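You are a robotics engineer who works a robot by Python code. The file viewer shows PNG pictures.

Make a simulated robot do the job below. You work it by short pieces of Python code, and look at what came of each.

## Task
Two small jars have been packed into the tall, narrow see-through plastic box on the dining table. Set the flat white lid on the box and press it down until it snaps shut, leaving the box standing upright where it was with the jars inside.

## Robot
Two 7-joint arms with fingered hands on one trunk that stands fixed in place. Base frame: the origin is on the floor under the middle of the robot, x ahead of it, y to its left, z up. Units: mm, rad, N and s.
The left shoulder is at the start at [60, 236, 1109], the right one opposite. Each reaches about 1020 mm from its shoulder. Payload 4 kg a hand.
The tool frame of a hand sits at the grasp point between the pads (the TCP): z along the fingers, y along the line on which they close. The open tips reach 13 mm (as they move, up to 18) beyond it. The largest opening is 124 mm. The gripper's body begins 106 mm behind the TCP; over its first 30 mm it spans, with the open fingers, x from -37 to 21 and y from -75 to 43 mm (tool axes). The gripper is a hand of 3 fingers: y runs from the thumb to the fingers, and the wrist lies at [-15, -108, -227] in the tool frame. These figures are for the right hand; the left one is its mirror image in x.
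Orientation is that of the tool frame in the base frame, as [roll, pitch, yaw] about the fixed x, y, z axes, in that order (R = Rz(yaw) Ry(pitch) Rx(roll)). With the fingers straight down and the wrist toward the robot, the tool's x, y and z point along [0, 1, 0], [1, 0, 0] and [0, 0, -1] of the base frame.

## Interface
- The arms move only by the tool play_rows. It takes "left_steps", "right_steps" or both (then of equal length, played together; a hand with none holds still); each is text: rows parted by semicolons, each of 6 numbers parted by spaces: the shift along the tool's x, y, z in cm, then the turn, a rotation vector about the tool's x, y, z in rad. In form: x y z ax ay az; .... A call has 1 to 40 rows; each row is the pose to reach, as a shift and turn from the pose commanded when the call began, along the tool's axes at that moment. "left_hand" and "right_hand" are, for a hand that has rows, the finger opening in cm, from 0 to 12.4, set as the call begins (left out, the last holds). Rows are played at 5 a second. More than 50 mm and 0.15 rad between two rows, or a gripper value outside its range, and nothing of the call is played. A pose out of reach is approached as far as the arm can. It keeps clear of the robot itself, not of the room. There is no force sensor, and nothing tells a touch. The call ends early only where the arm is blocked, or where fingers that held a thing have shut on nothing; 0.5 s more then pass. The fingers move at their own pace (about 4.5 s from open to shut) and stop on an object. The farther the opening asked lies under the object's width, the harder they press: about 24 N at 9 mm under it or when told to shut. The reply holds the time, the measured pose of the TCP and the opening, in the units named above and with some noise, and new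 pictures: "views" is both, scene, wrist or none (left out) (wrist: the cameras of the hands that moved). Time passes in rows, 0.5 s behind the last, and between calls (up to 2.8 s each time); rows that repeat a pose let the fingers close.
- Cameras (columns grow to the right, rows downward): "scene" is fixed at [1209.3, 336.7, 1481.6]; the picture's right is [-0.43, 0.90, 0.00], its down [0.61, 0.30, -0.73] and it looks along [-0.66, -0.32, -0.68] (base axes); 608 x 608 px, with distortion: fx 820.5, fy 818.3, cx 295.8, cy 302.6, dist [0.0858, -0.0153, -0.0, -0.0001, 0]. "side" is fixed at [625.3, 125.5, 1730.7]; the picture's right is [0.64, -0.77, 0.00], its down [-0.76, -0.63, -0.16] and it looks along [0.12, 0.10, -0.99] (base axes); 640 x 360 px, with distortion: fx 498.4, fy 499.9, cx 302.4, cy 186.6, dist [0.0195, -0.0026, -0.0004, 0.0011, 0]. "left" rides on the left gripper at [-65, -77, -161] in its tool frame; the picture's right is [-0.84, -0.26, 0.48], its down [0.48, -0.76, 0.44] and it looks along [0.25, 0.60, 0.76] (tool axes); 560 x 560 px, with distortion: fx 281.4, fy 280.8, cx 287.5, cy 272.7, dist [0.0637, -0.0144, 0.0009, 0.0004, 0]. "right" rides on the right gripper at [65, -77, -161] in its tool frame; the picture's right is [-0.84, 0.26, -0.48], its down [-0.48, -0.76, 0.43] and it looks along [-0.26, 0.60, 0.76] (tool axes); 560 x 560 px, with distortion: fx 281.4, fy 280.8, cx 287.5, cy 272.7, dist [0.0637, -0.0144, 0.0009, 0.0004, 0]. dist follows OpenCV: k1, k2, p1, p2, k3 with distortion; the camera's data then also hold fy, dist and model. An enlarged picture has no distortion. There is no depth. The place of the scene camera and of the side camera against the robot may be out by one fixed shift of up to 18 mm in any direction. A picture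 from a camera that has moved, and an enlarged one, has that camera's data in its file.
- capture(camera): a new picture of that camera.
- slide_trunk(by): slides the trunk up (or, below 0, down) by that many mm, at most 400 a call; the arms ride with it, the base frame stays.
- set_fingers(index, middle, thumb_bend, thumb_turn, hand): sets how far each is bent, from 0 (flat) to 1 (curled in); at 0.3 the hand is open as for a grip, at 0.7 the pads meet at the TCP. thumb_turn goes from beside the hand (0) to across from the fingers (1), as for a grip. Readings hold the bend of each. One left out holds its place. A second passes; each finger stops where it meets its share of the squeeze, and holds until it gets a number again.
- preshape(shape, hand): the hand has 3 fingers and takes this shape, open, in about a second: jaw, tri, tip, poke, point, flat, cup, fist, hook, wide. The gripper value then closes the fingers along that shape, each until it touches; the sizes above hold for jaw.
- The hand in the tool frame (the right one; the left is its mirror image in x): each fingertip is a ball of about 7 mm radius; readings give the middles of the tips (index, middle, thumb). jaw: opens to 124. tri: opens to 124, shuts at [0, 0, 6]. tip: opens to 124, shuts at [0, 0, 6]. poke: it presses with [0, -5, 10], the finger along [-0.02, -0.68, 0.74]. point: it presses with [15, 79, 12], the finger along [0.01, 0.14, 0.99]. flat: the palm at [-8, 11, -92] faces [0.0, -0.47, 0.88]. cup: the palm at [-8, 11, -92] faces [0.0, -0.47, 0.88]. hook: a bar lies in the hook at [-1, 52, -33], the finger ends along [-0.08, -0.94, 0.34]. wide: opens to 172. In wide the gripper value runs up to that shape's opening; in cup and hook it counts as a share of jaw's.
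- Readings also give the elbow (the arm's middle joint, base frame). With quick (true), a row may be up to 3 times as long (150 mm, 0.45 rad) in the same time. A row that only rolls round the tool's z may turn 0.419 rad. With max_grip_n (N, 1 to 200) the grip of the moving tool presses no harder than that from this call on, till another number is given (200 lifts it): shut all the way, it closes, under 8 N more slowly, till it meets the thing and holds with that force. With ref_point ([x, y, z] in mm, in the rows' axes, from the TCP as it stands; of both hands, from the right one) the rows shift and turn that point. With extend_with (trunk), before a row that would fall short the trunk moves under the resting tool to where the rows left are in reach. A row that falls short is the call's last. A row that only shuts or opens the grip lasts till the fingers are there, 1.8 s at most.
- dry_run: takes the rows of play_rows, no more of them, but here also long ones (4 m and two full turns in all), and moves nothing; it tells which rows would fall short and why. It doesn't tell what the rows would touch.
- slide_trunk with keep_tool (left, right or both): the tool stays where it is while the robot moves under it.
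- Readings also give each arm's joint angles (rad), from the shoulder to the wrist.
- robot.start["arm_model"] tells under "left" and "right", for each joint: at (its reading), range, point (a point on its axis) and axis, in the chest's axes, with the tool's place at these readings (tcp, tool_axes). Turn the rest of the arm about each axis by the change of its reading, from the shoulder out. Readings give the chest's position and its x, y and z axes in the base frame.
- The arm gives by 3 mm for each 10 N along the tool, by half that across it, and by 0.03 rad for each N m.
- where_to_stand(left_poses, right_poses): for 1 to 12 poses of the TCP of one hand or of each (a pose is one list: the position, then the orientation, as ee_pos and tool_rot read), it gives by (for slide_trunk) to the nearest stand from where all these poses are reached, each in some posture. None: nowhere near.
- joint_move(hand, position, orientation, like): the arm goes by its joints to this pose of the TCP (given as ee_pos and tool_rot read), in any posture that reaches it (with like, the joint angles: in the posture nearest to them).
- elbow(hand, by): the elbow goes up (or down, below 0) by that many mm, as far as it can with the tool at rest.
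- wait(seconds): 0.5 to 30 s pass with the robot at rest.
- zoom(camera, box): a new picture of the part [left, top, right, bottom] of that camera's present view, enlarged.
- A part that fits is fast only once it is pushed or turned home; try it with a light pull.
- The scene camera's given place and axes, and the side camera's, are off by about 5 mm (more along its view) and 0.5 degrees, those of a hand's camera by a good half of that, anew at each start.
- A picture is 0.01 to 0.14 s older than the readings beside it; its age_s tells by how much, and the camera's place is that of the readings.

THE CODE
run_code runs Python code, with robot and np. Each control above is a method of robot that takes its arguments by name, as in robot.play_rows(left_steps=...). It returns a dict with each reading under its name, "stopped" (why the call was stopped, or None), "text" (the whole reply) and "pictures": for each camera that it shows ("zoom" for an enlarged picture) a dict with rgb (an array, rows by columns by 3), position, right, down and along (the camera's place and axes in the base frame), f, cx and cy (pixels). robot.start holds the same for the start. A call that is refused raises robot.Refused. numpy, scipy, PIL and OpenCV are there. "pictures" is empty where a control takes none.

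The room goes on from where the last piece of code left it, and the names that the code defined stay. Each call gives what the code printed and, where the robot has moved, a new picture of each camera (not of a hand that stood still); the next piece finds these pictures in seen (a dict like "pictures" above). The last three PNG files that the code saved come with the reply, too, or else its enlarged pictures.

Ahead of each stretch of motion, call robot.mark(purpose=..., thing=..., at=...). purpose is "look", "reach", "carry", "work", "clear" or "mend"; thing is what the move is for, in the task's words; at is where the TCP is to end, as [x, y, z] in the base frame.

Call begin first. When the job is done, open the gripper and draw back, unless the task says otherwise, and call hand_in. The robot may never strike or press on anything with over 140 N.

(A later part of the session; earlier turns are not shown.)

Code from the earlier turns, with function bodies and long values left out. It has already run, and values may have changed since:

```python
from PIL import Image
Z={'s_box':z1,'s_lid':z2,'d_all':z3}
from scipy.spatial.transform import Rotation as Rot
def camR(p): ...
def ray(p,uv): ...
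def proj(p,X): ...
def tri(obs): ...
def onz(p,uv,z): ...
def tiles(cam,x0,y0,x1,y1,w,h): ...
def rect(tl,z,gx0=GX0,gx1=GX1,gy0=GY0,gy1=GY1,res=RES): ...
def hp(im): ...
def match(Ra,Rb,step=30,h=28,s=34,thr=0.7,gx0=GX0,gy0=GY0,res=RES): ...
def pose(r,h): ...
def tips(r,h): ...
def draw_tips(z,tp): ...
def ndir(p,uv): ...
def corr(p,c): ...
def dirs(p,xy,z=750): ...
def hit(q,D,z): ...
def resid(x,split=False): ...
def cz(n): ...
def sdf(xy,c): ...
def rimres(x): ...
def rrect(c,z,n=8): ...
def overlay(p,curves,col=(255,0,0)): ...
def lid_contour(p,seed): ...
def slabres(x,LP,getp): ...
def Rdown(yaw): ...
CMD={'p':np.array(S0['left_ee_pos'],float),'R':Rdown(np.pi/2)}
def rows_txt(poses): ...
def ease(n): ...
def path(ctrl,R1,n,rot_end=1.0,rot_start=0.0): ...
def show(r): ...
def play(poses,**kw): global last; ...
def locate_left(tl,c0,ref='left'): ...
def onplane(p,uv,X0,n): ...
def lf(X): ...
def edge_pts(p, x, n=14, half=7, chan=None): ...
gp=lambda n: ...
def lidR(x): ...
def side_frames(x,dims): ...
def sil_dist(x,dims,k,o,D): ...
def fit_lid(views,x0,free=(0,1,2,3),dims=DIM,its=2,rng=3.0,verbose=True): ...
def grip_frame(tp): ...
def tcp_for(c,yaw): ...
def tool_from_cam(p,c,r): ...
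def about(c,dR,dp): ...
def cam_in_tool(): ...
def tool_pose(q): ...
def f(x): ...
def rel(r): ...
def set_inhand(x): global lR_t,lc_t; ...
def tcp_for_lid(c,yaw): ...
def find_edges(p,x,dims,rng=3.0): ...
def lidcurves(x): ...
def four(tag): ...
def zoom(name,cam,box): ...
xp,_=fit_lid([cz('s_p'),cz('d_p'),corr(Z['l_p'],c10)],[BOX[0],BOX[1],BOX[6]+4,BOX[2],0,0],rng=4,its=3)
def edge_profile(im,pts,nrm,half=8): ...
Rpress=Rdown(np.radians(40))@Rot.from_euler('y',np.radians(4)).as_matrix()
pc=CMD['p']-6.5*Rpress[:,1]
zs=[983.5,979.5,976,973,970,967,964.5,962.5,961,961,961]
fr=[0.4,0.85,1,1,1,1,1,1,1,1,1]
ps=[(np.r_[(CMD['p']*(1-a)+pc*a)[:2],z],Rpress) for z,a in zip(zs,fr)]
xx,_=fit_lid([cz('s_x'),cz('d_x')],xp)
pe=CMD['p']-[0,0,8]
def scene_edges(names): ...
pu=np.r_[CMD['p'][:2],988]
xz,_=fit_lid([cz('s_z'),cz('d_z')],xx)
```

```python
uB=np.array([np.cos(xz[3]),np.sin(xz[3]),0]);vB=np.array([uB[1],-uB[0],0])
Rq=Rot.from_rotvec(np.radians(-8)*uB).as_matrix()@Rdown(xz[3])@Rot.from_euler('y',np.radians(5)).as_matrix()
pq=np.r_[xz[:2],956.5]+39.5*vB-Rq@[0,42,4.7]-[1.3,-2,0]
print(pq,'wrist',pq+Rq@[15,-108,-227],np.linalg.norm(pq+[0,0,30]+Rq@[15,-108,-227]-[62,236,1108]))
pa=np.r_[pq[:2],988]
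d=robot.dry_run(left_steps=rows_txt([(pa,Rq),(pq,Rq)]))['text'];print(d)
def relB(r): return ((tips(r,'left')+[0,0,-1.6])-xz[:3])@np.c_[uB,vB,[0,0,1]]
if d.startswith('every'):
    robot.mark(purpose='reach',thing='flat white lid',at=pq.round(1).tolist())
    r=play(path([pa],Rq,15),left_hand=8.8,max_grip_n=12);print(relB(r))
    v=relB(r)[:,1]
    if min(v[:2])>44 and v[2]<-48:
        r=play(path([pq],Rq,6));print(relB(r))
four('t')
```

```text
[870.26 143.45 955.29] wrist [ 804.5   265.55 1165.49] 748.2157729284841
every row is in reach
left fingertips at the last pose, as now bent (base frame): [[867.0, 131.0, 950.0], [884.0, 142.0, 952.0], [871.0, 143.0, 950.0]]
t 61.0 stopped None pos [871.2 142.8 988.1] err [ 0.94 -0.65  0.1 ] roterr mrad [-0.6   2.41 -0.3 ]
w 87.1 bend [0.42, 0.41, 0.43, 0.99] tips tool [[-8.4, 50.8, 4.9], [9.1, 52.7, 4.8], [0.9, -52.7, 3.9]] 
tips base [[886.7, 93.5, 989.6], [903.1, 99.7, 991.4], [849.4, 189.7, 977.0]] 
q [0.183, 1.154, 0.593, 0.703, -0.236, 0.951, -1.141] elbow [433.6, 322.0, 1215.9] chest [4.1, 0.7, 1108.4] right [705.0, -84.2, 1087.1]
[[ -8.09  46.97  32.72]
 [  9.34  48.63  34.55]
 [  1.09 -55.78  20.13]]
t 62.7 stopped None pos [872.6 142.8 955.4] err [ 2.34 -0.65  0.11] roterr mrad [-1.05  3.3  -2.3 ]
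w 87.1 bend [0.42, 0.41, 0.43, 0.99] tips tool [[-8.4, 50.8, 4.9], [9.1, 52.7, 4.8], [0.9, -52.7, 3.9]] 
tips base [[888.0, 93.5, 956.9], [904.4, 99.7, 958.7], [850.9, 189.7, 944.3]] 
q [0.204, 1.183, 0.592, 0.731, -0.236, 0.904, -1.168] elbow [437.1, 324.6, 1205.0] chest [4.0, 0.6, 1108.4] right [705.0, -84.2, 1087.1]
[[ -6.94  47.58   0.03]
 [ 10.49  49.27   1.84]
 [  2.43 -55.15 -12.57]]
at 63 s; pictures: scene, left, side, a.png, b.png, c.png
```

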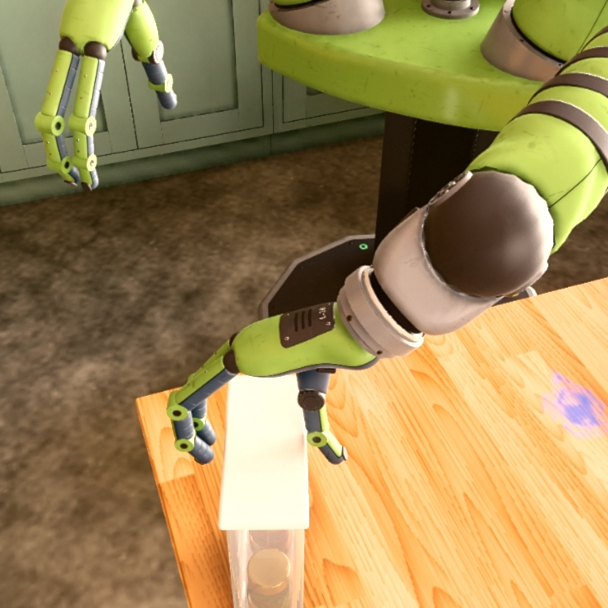

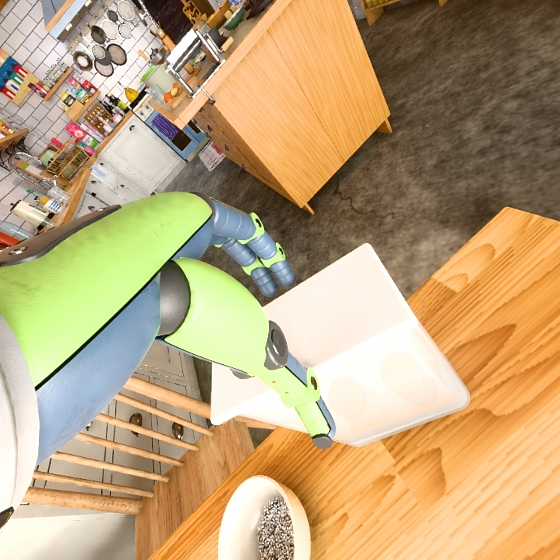

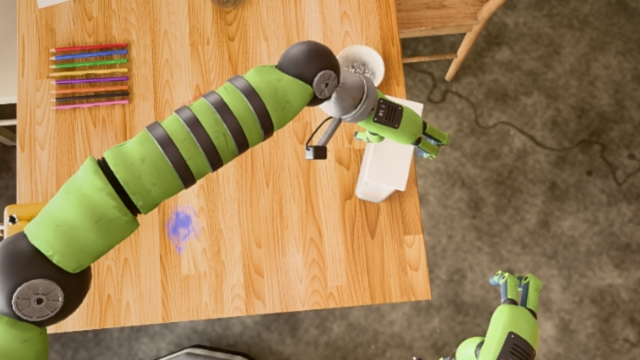

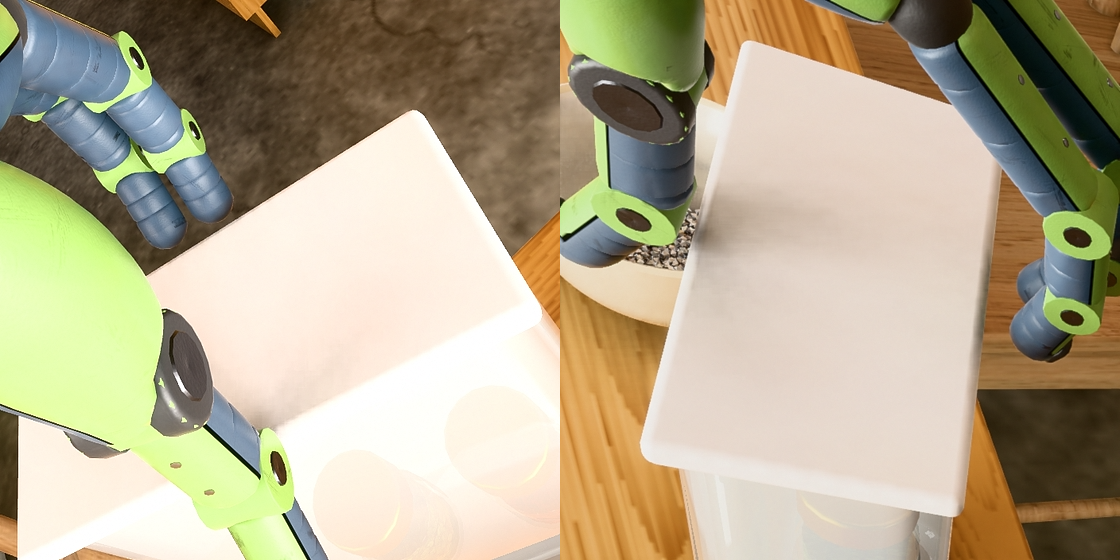

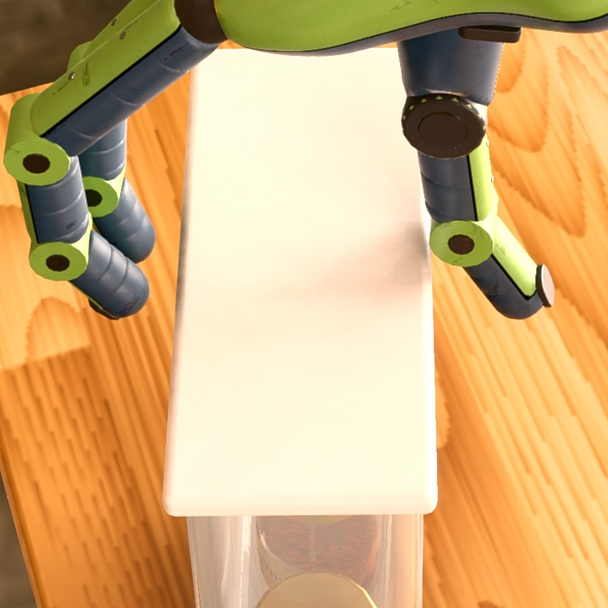

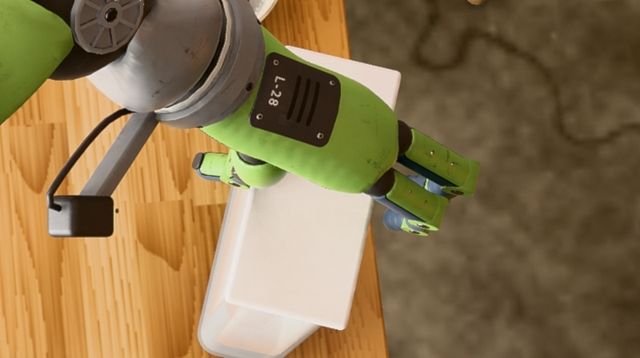

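```python
def refs(tag):
    zoom('s_j'+tag,'scene',[205,488,325,608]);zoom('r_j'+tag,'right',[50,180,160,290])
refs('0')
robot.mark(purpose='work',thing='flat white lid',at=(pq+[0,0,5]).round(1).tolist())
r=play([(pq,Rq)]*4,left_hand=6.0,max_grip_n=12);print(relB(r))
refs('1');four('u1');fit_lid([cz('s_u1'),cz('d_u1')],xz)
if 64<r['left_gripper_width']<78:
    r=play(path([pq+[0,0,5]],Rq,4));print(relB(r))
refs('2');four('u2');fit_lid([cz('s_u2'),cz('d_u2')],xz+[0,0,2,0,0,0])
Image.fromarray(Z['s_u2']['rgb']).save('b.png')
Image.fromarray(np.hstack([Z['s_j'+t]['rgb'] for t in '012'])).save('a.png');Image.fromarray(np.hstack([Z['r_j'+t]['rgb'] for t in '012'])).save('c.png')
```

```text
t 64.2 stopped None pos [872.5 143.  955.8] err [ 2.24 -0.45  0.51] roterr mrad [-1.05  3.3  -2.3 ]
w 70.4 bend [0.47, 0.46, 0.48, 1.0] tips tool [[-7.4, 44.2, 4.7], [9.2, 44.4, 4.9], [0.5, -41.9, 5.7]] 
tips base [[885.9, 100.0, 956.7], [900.8, 107.3, 957.9], [855.4, 180.0, 944.4]] 
q [0.204, 1.183, 0.592, 0.731, -0.236, 0.904, -1.168] elbow [437.1, 324.6, 1205.0] chest [3.9, 0.7, 1108.5] right [704.9, -84.1, 1087.2]
[[ -5.95  40.78  -0.21]
 [ 10.61  40.84   1.  ]
 [  2.16 -44.43 -12.48]]
lid [873.27 138.83 955.24] [26.3  0.   0. ] [[(0, 48, -0.05), (1, 13, -0.08), (2, 64, -0.08), (3, 104, 0.01)], [(0, 57, -0.01), (1, 13, -0.24), (2, 4, 0.55), (3, 70, -0.05)]]
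t 65.5 stopped None pos [870.9 141.9 960. ] err [ 0.64 -1.55 -0.29] roterr mrad [-1.05  3.3  -2.3 ]
w 69.7 bend [0.47, 0.46, 0.48, 1.0] tips tool [[-7.4, 44.2, 4.7], [9.2, 44.4, 4.9], [0.5, -41.9, 5.7]] 
tips base [[884.3, 98.9, 960.9], [899.2, 106.2, 962.1], [853.8, 178.9, 948.6]] 
q [0.202, 1.176, 0.59, 0.737, -0.236, 0.906, -1.162] elbow [438.1, 327.3, 1203.9] chest [4.2, 0.6, 1108.4] right [705.0, -84.2, 1087.2]
[[ -7.87  41.06   3.99]
 [  8.69  41.12   5.2 ]
 [  0.24 -44.15  -8.28]]
lid [872.63 137.5  958.02] [26.78  0.    0.  ] [[(0, 49, 0.08), (1, 21, 0.49), (2, 65, -0.04), (3, 107, -0.01)], [(0, 56, -0.05), (1, 12, -0.33), (2, 4, -0.11), (3, 71, -0.01)]]
at 66 s; pictures: scene, left, side, b.png, a.png, c.png
```

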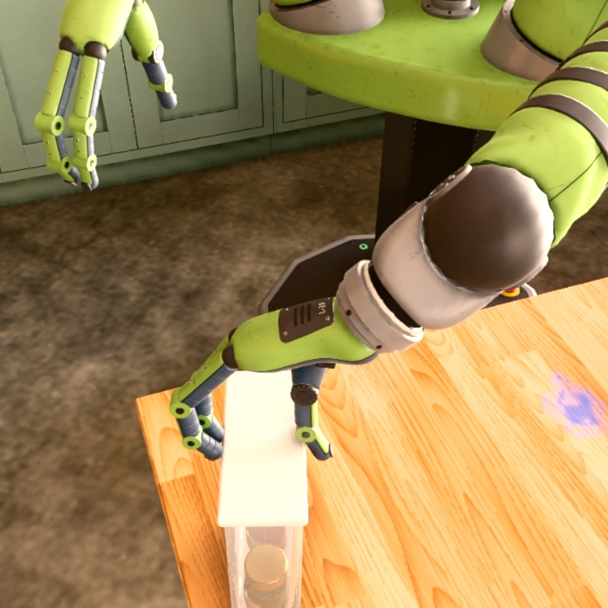

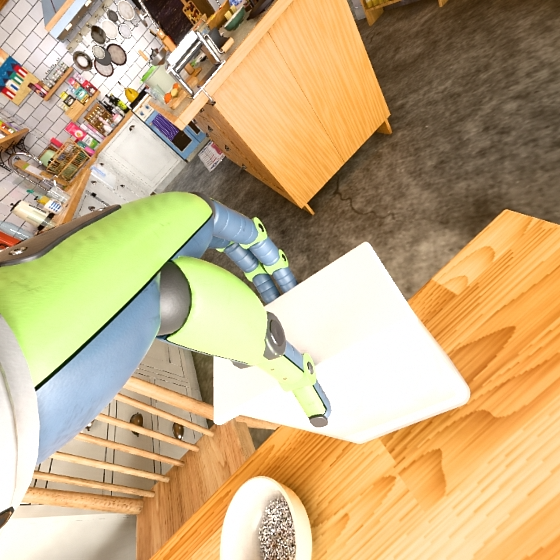

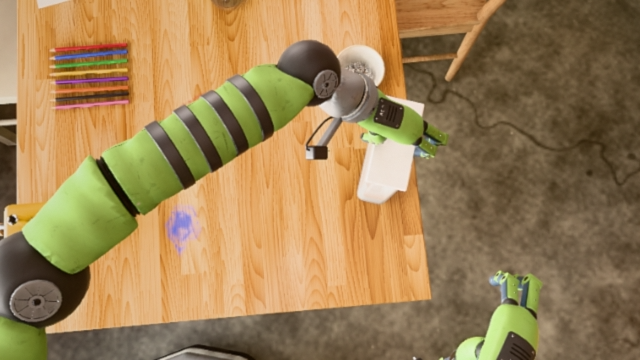

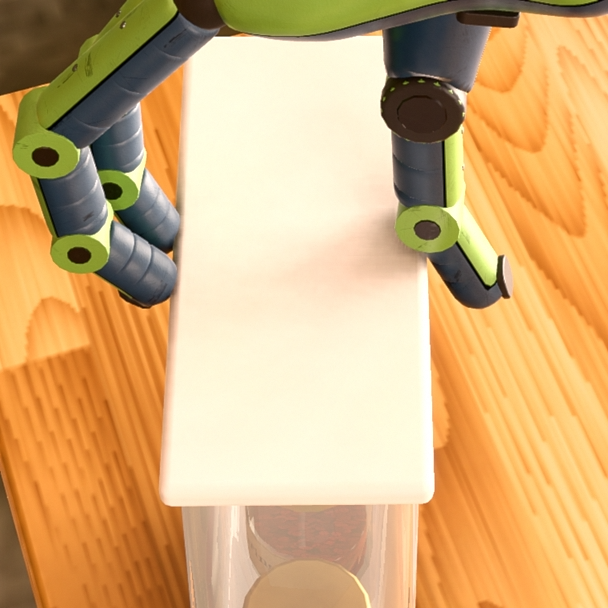

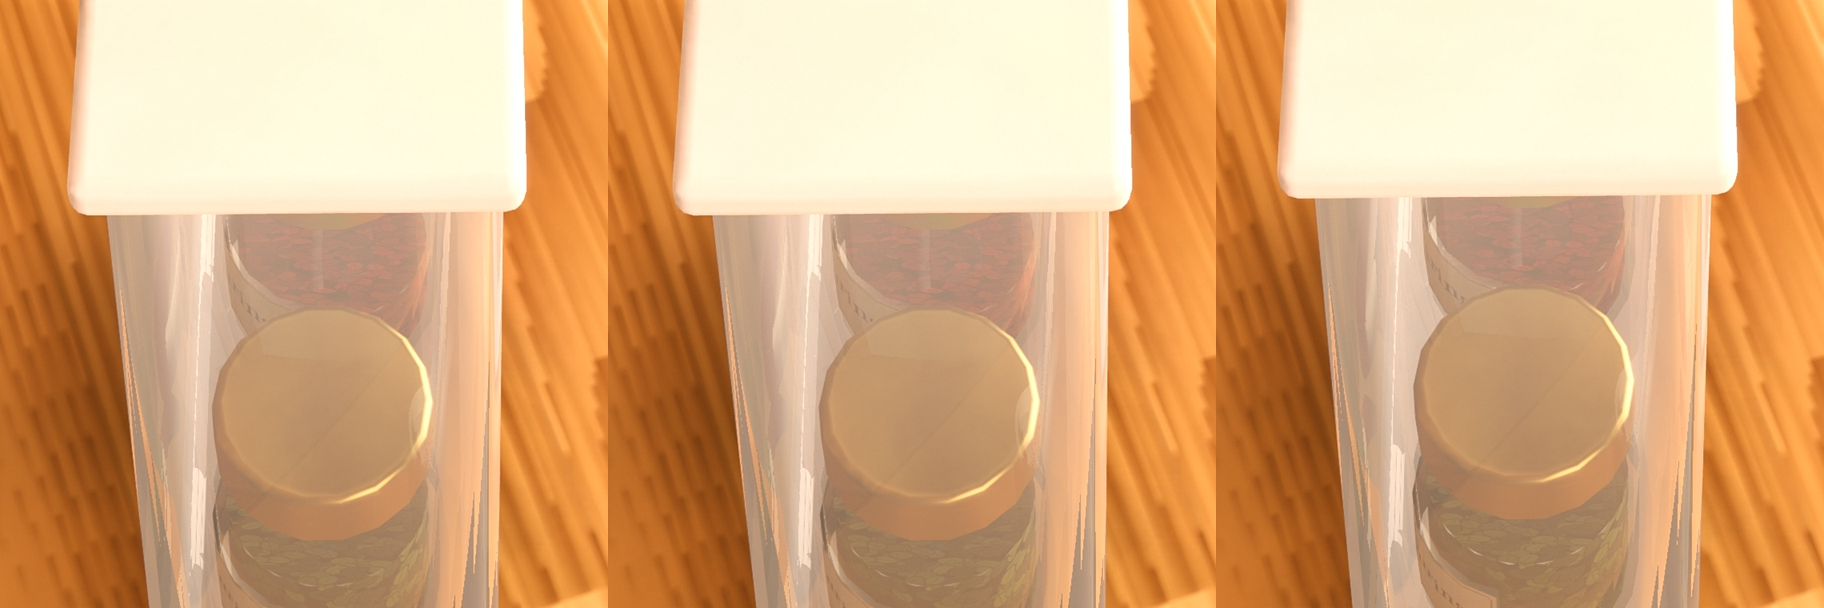

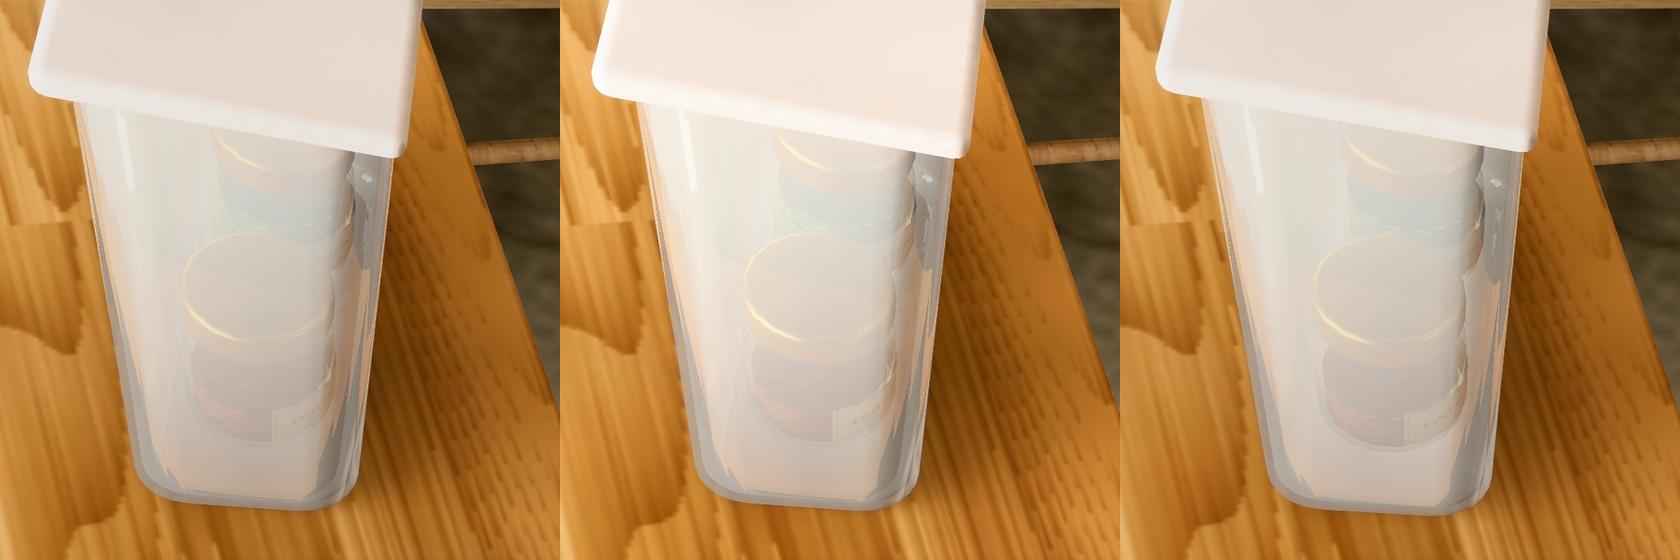

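```python
pd_=pq-[0,0,0.7]
robot.mark(purpose='work',thing='flat white lid',at=pd_.round(1).tolist())
r=play(path([pd_],Rq,4))
END=np.array([745,255,1075.])
robot.mark(purpose='clear',thing='flat white lid',at=END.tolist())
r=play([(pd_,Rq)]*4,left_hand=10.0);print(relB(r))
four('v');fit_lid([cz('s_v'),cz('d_v')],xz,rng=5,its=3);
```

```text
t 66.6 stopped None pos [871.7 141.7 958.6] err [ 1.44 -1.75  4.01] roterr mrad [-1.05  3.3  -2.3 ]
w 69.6 bend [0.47, 0.46, 0.49, 1.0] tips tool [[-7.4, 44.2, 4.7], [9.2, 44.4, 4.9], [0.5, -41.9, 5.7]] 
tips base [[885.1, 98.7, 959.5], [900.0, 106.0, 960.7], [854.6, 178.7, 947.2]] 
q [0.202, 1.182, 0.59, 0.735, -0.234, 0.902, -1.166] elbow [436.0, 331.4, 1203.3] chest [3.8, 0.5, 1108.5] right [704.8, -84.3, 1087.2]
t 68.6 stopped None pos [870.8 142.8 955.3] err [ 0.54 -0.65  0.71] roterr mrad [-1.05  3.3  -2.3 ]
w 102.6 bend [0.37, 0.38, 0.37, 0.99] tips tool [[-7.9, 57.9, 5.6], [8.4, 57.5, 5.1], [-0.4, -57.3, 4.5]] 
tips base [[889.9, 87.3, 957.1], [904.1, 95.0, 958.9], [846.0, 193.1, 942.9]] 
q [0.204, 1.182, 0.592, 0.735, -0.234, 0.901, -1.168] elbow [436.0, 331.4, 1203.3] chest [4.0, 0.6, 1108.4] right [705.0, -84.2, 1087.2]
[[ -8.01  53.9    0.26]
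 [  8.2   53.28   2.05]
 [ -0.42 -60.41 -14.01]]
lid [873.69 134.19 955.15] [26.78  0.    0.  ] [[(0, 50, -0.06), (1, 8, -0.23), (2, 137, -0.1), (3, 128, -0.02)], [(0, 57, 0.01), (1, 11, -0.2), (3, 87, -0.06)]]
at 69 s; pictures: scene, left, side, a.png, b.png, c.png
```

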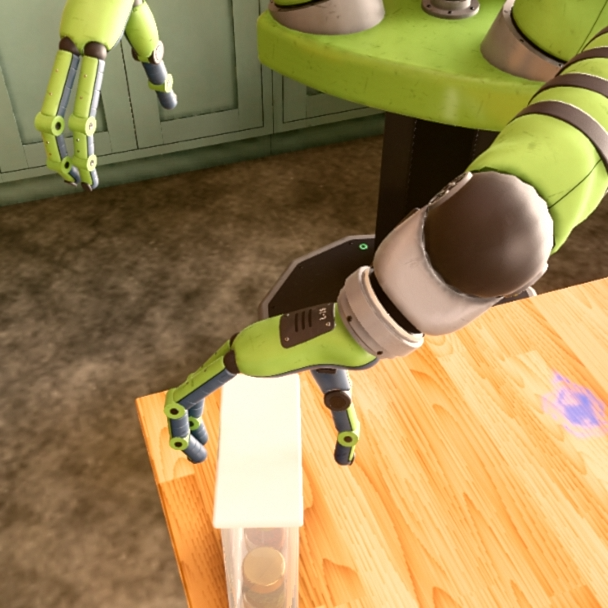

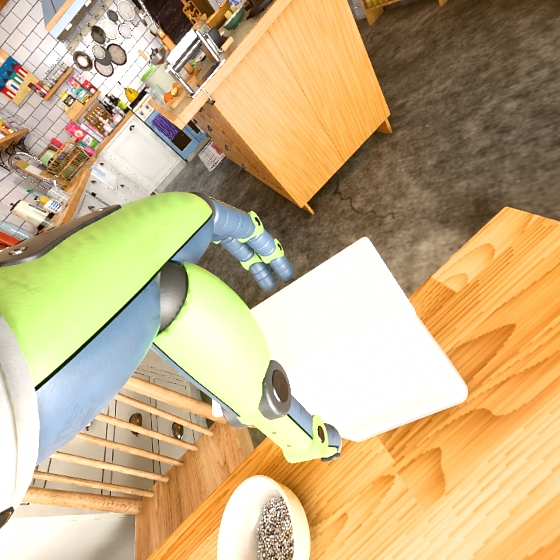

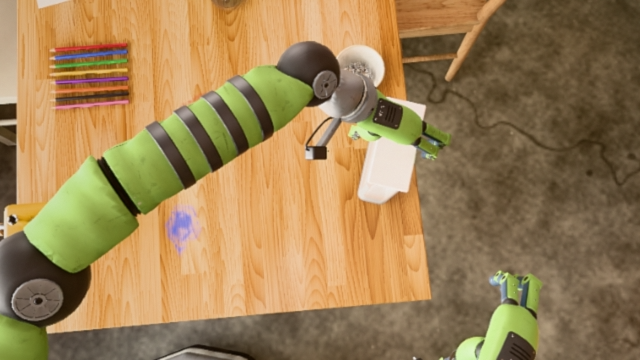

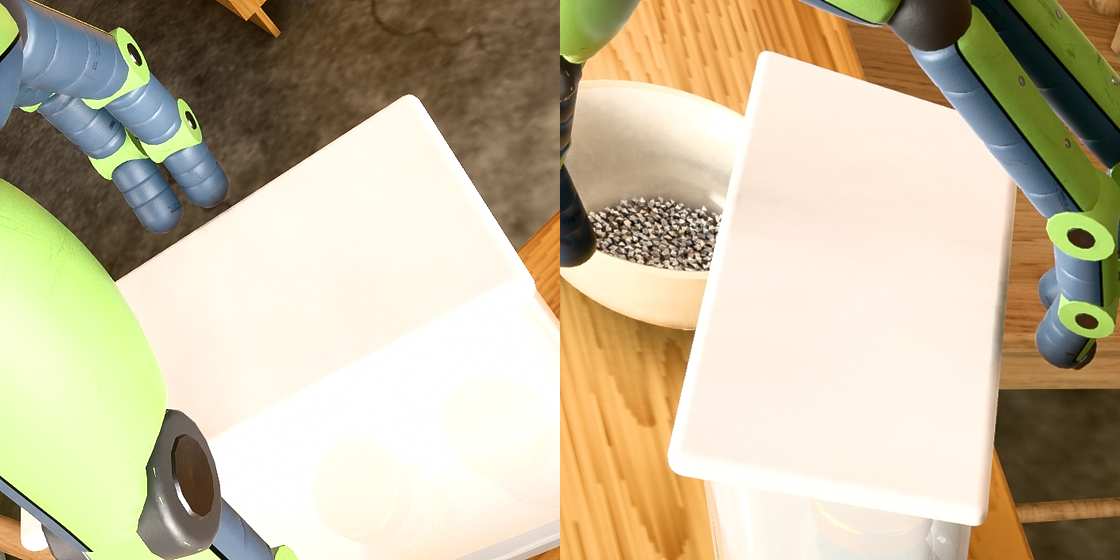

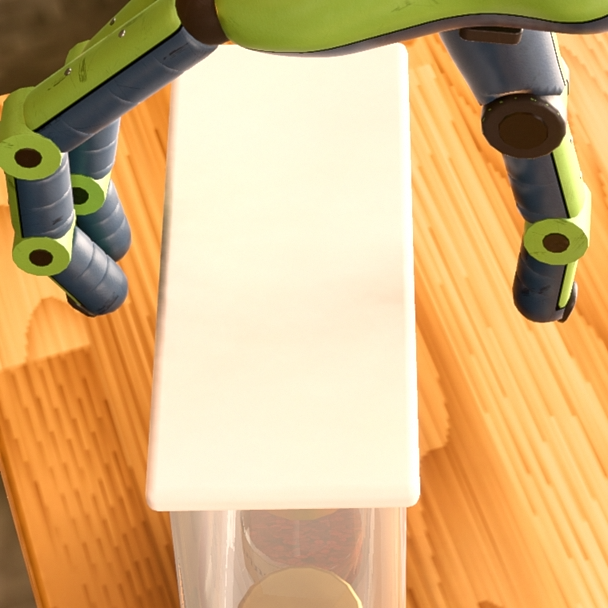

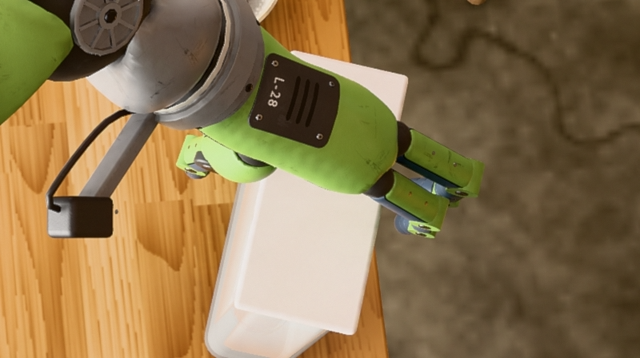

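```python
p0_=CMD['p']
ps=path([p0_+[0,0,55],p0_+[-8,0,105],END],Rq,12)
print([((p-p0_)@np.c_[vB,[0,0,1]]).round(0).tolist() for p,R in ps])
d=robot.dry_run(left_steps=rows_txt(ps))['text'];print(d)
if d.startswith('every'):
    robot.mark(purpose='clear',thing='flat white lid',at=END.tolist())
    r=play(ps)
four('f');fit_lid([cz('s_f'),cz('d_f')],np.r_[873.7,134.2,955.2,0.467,0,0],free=(0,1,2,3,5));
```

```text
[[-0.0, 5.0], [-0.0, 17.0], [-2.0, 37.0], [-10.0, 59.0], [-26.0, 80.0], [-49.0, 95.0], [-74.0, 105.0], [-99.0, 112.0], [-121.0, 116.0], [-139.0, 119.0], [-151.0, 120.0], [-156.0, 120.0]]
every row is in reach
left fingertips at the last pose, as now bent (base frame): [[764.0, 199.0, 1078.0], [779.0, 207.0, 1080.0], [721.0, 305.0, 1064.0]]
t 71.5 stopped None pos [ 745.2  254.4 1073.9] err [ 0.2 -0.6 -1.1] roterr mrad [-1.92  0.61 -0.47]
w 102.6 bend [0.37, 0.38, 0.37, 0.99] tips tool [[-7.9, 57.9, 5.6], [8.4, 57.5, 5.1], [-0.4, -57.3, 4.5]] 
tips base [[764.4, 198.9, 1075.8], [778.6, 206.7, 1077.7], [720.3, 304.7, 1061.4]] 
q [0.525, 0.698, 0.7, 1.312, -0.103, 0.859, -1.201] elbow [314.0, 445.3, 1337.7] chest [2.5, 0.3, 1108.8] right [706.0, -83.8, 1087.6]
lid [873.69 134.17 955.19] [26.81  0.   -0.02] [[(0, 51, -0.04), (1, 57, 0.0), (2, 137, -0.08), (3, 137, -0.0)], [(0, 57, 0.0), (1, 13, -0.25), (2, 34, 0.11), (3, 137, -0.08)]]
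at 71 s; pictures: scene, left, side, a.png, b.png, c.png
```

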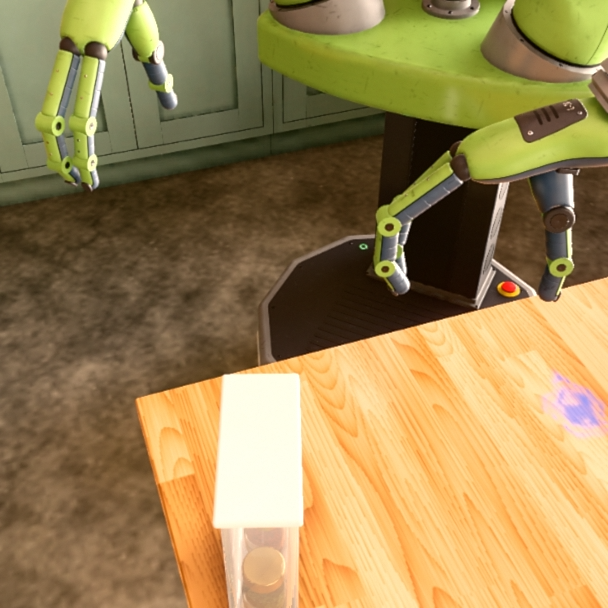

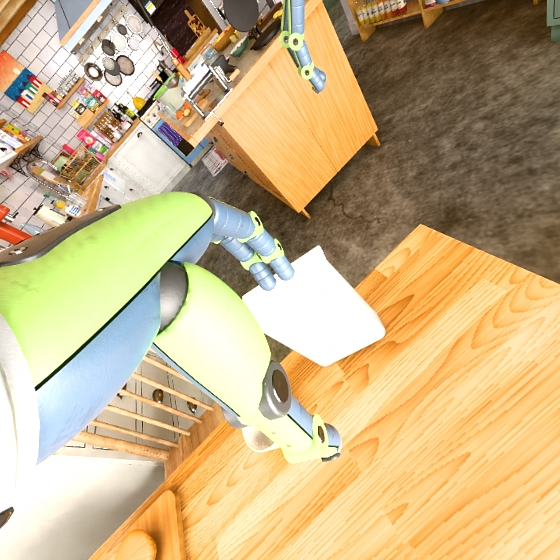

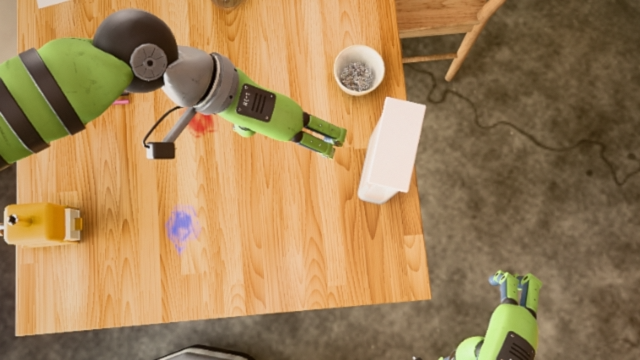

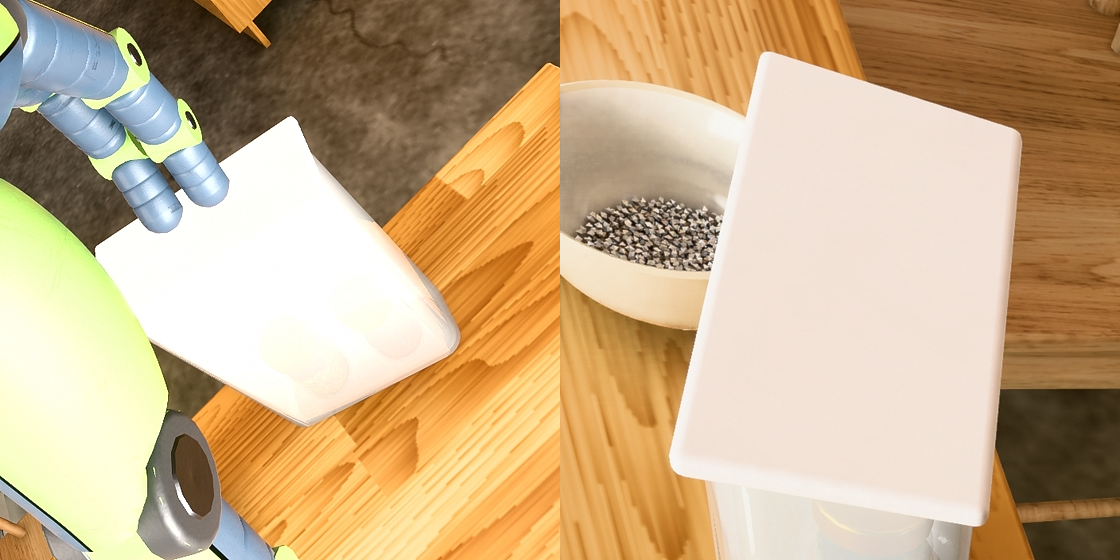

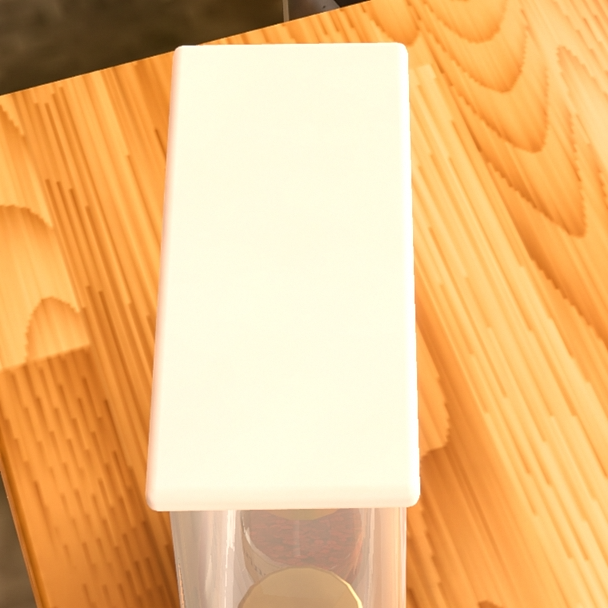

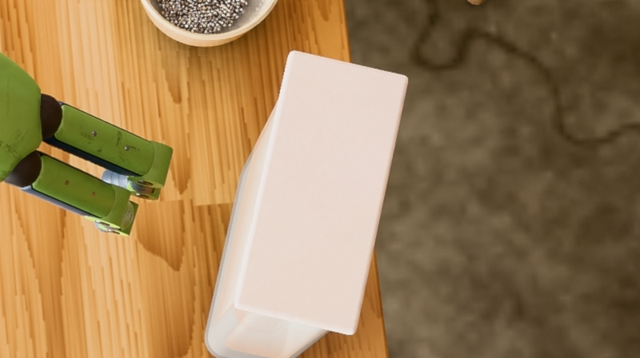

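Request:
hand_in()

```text
Handed in.
```

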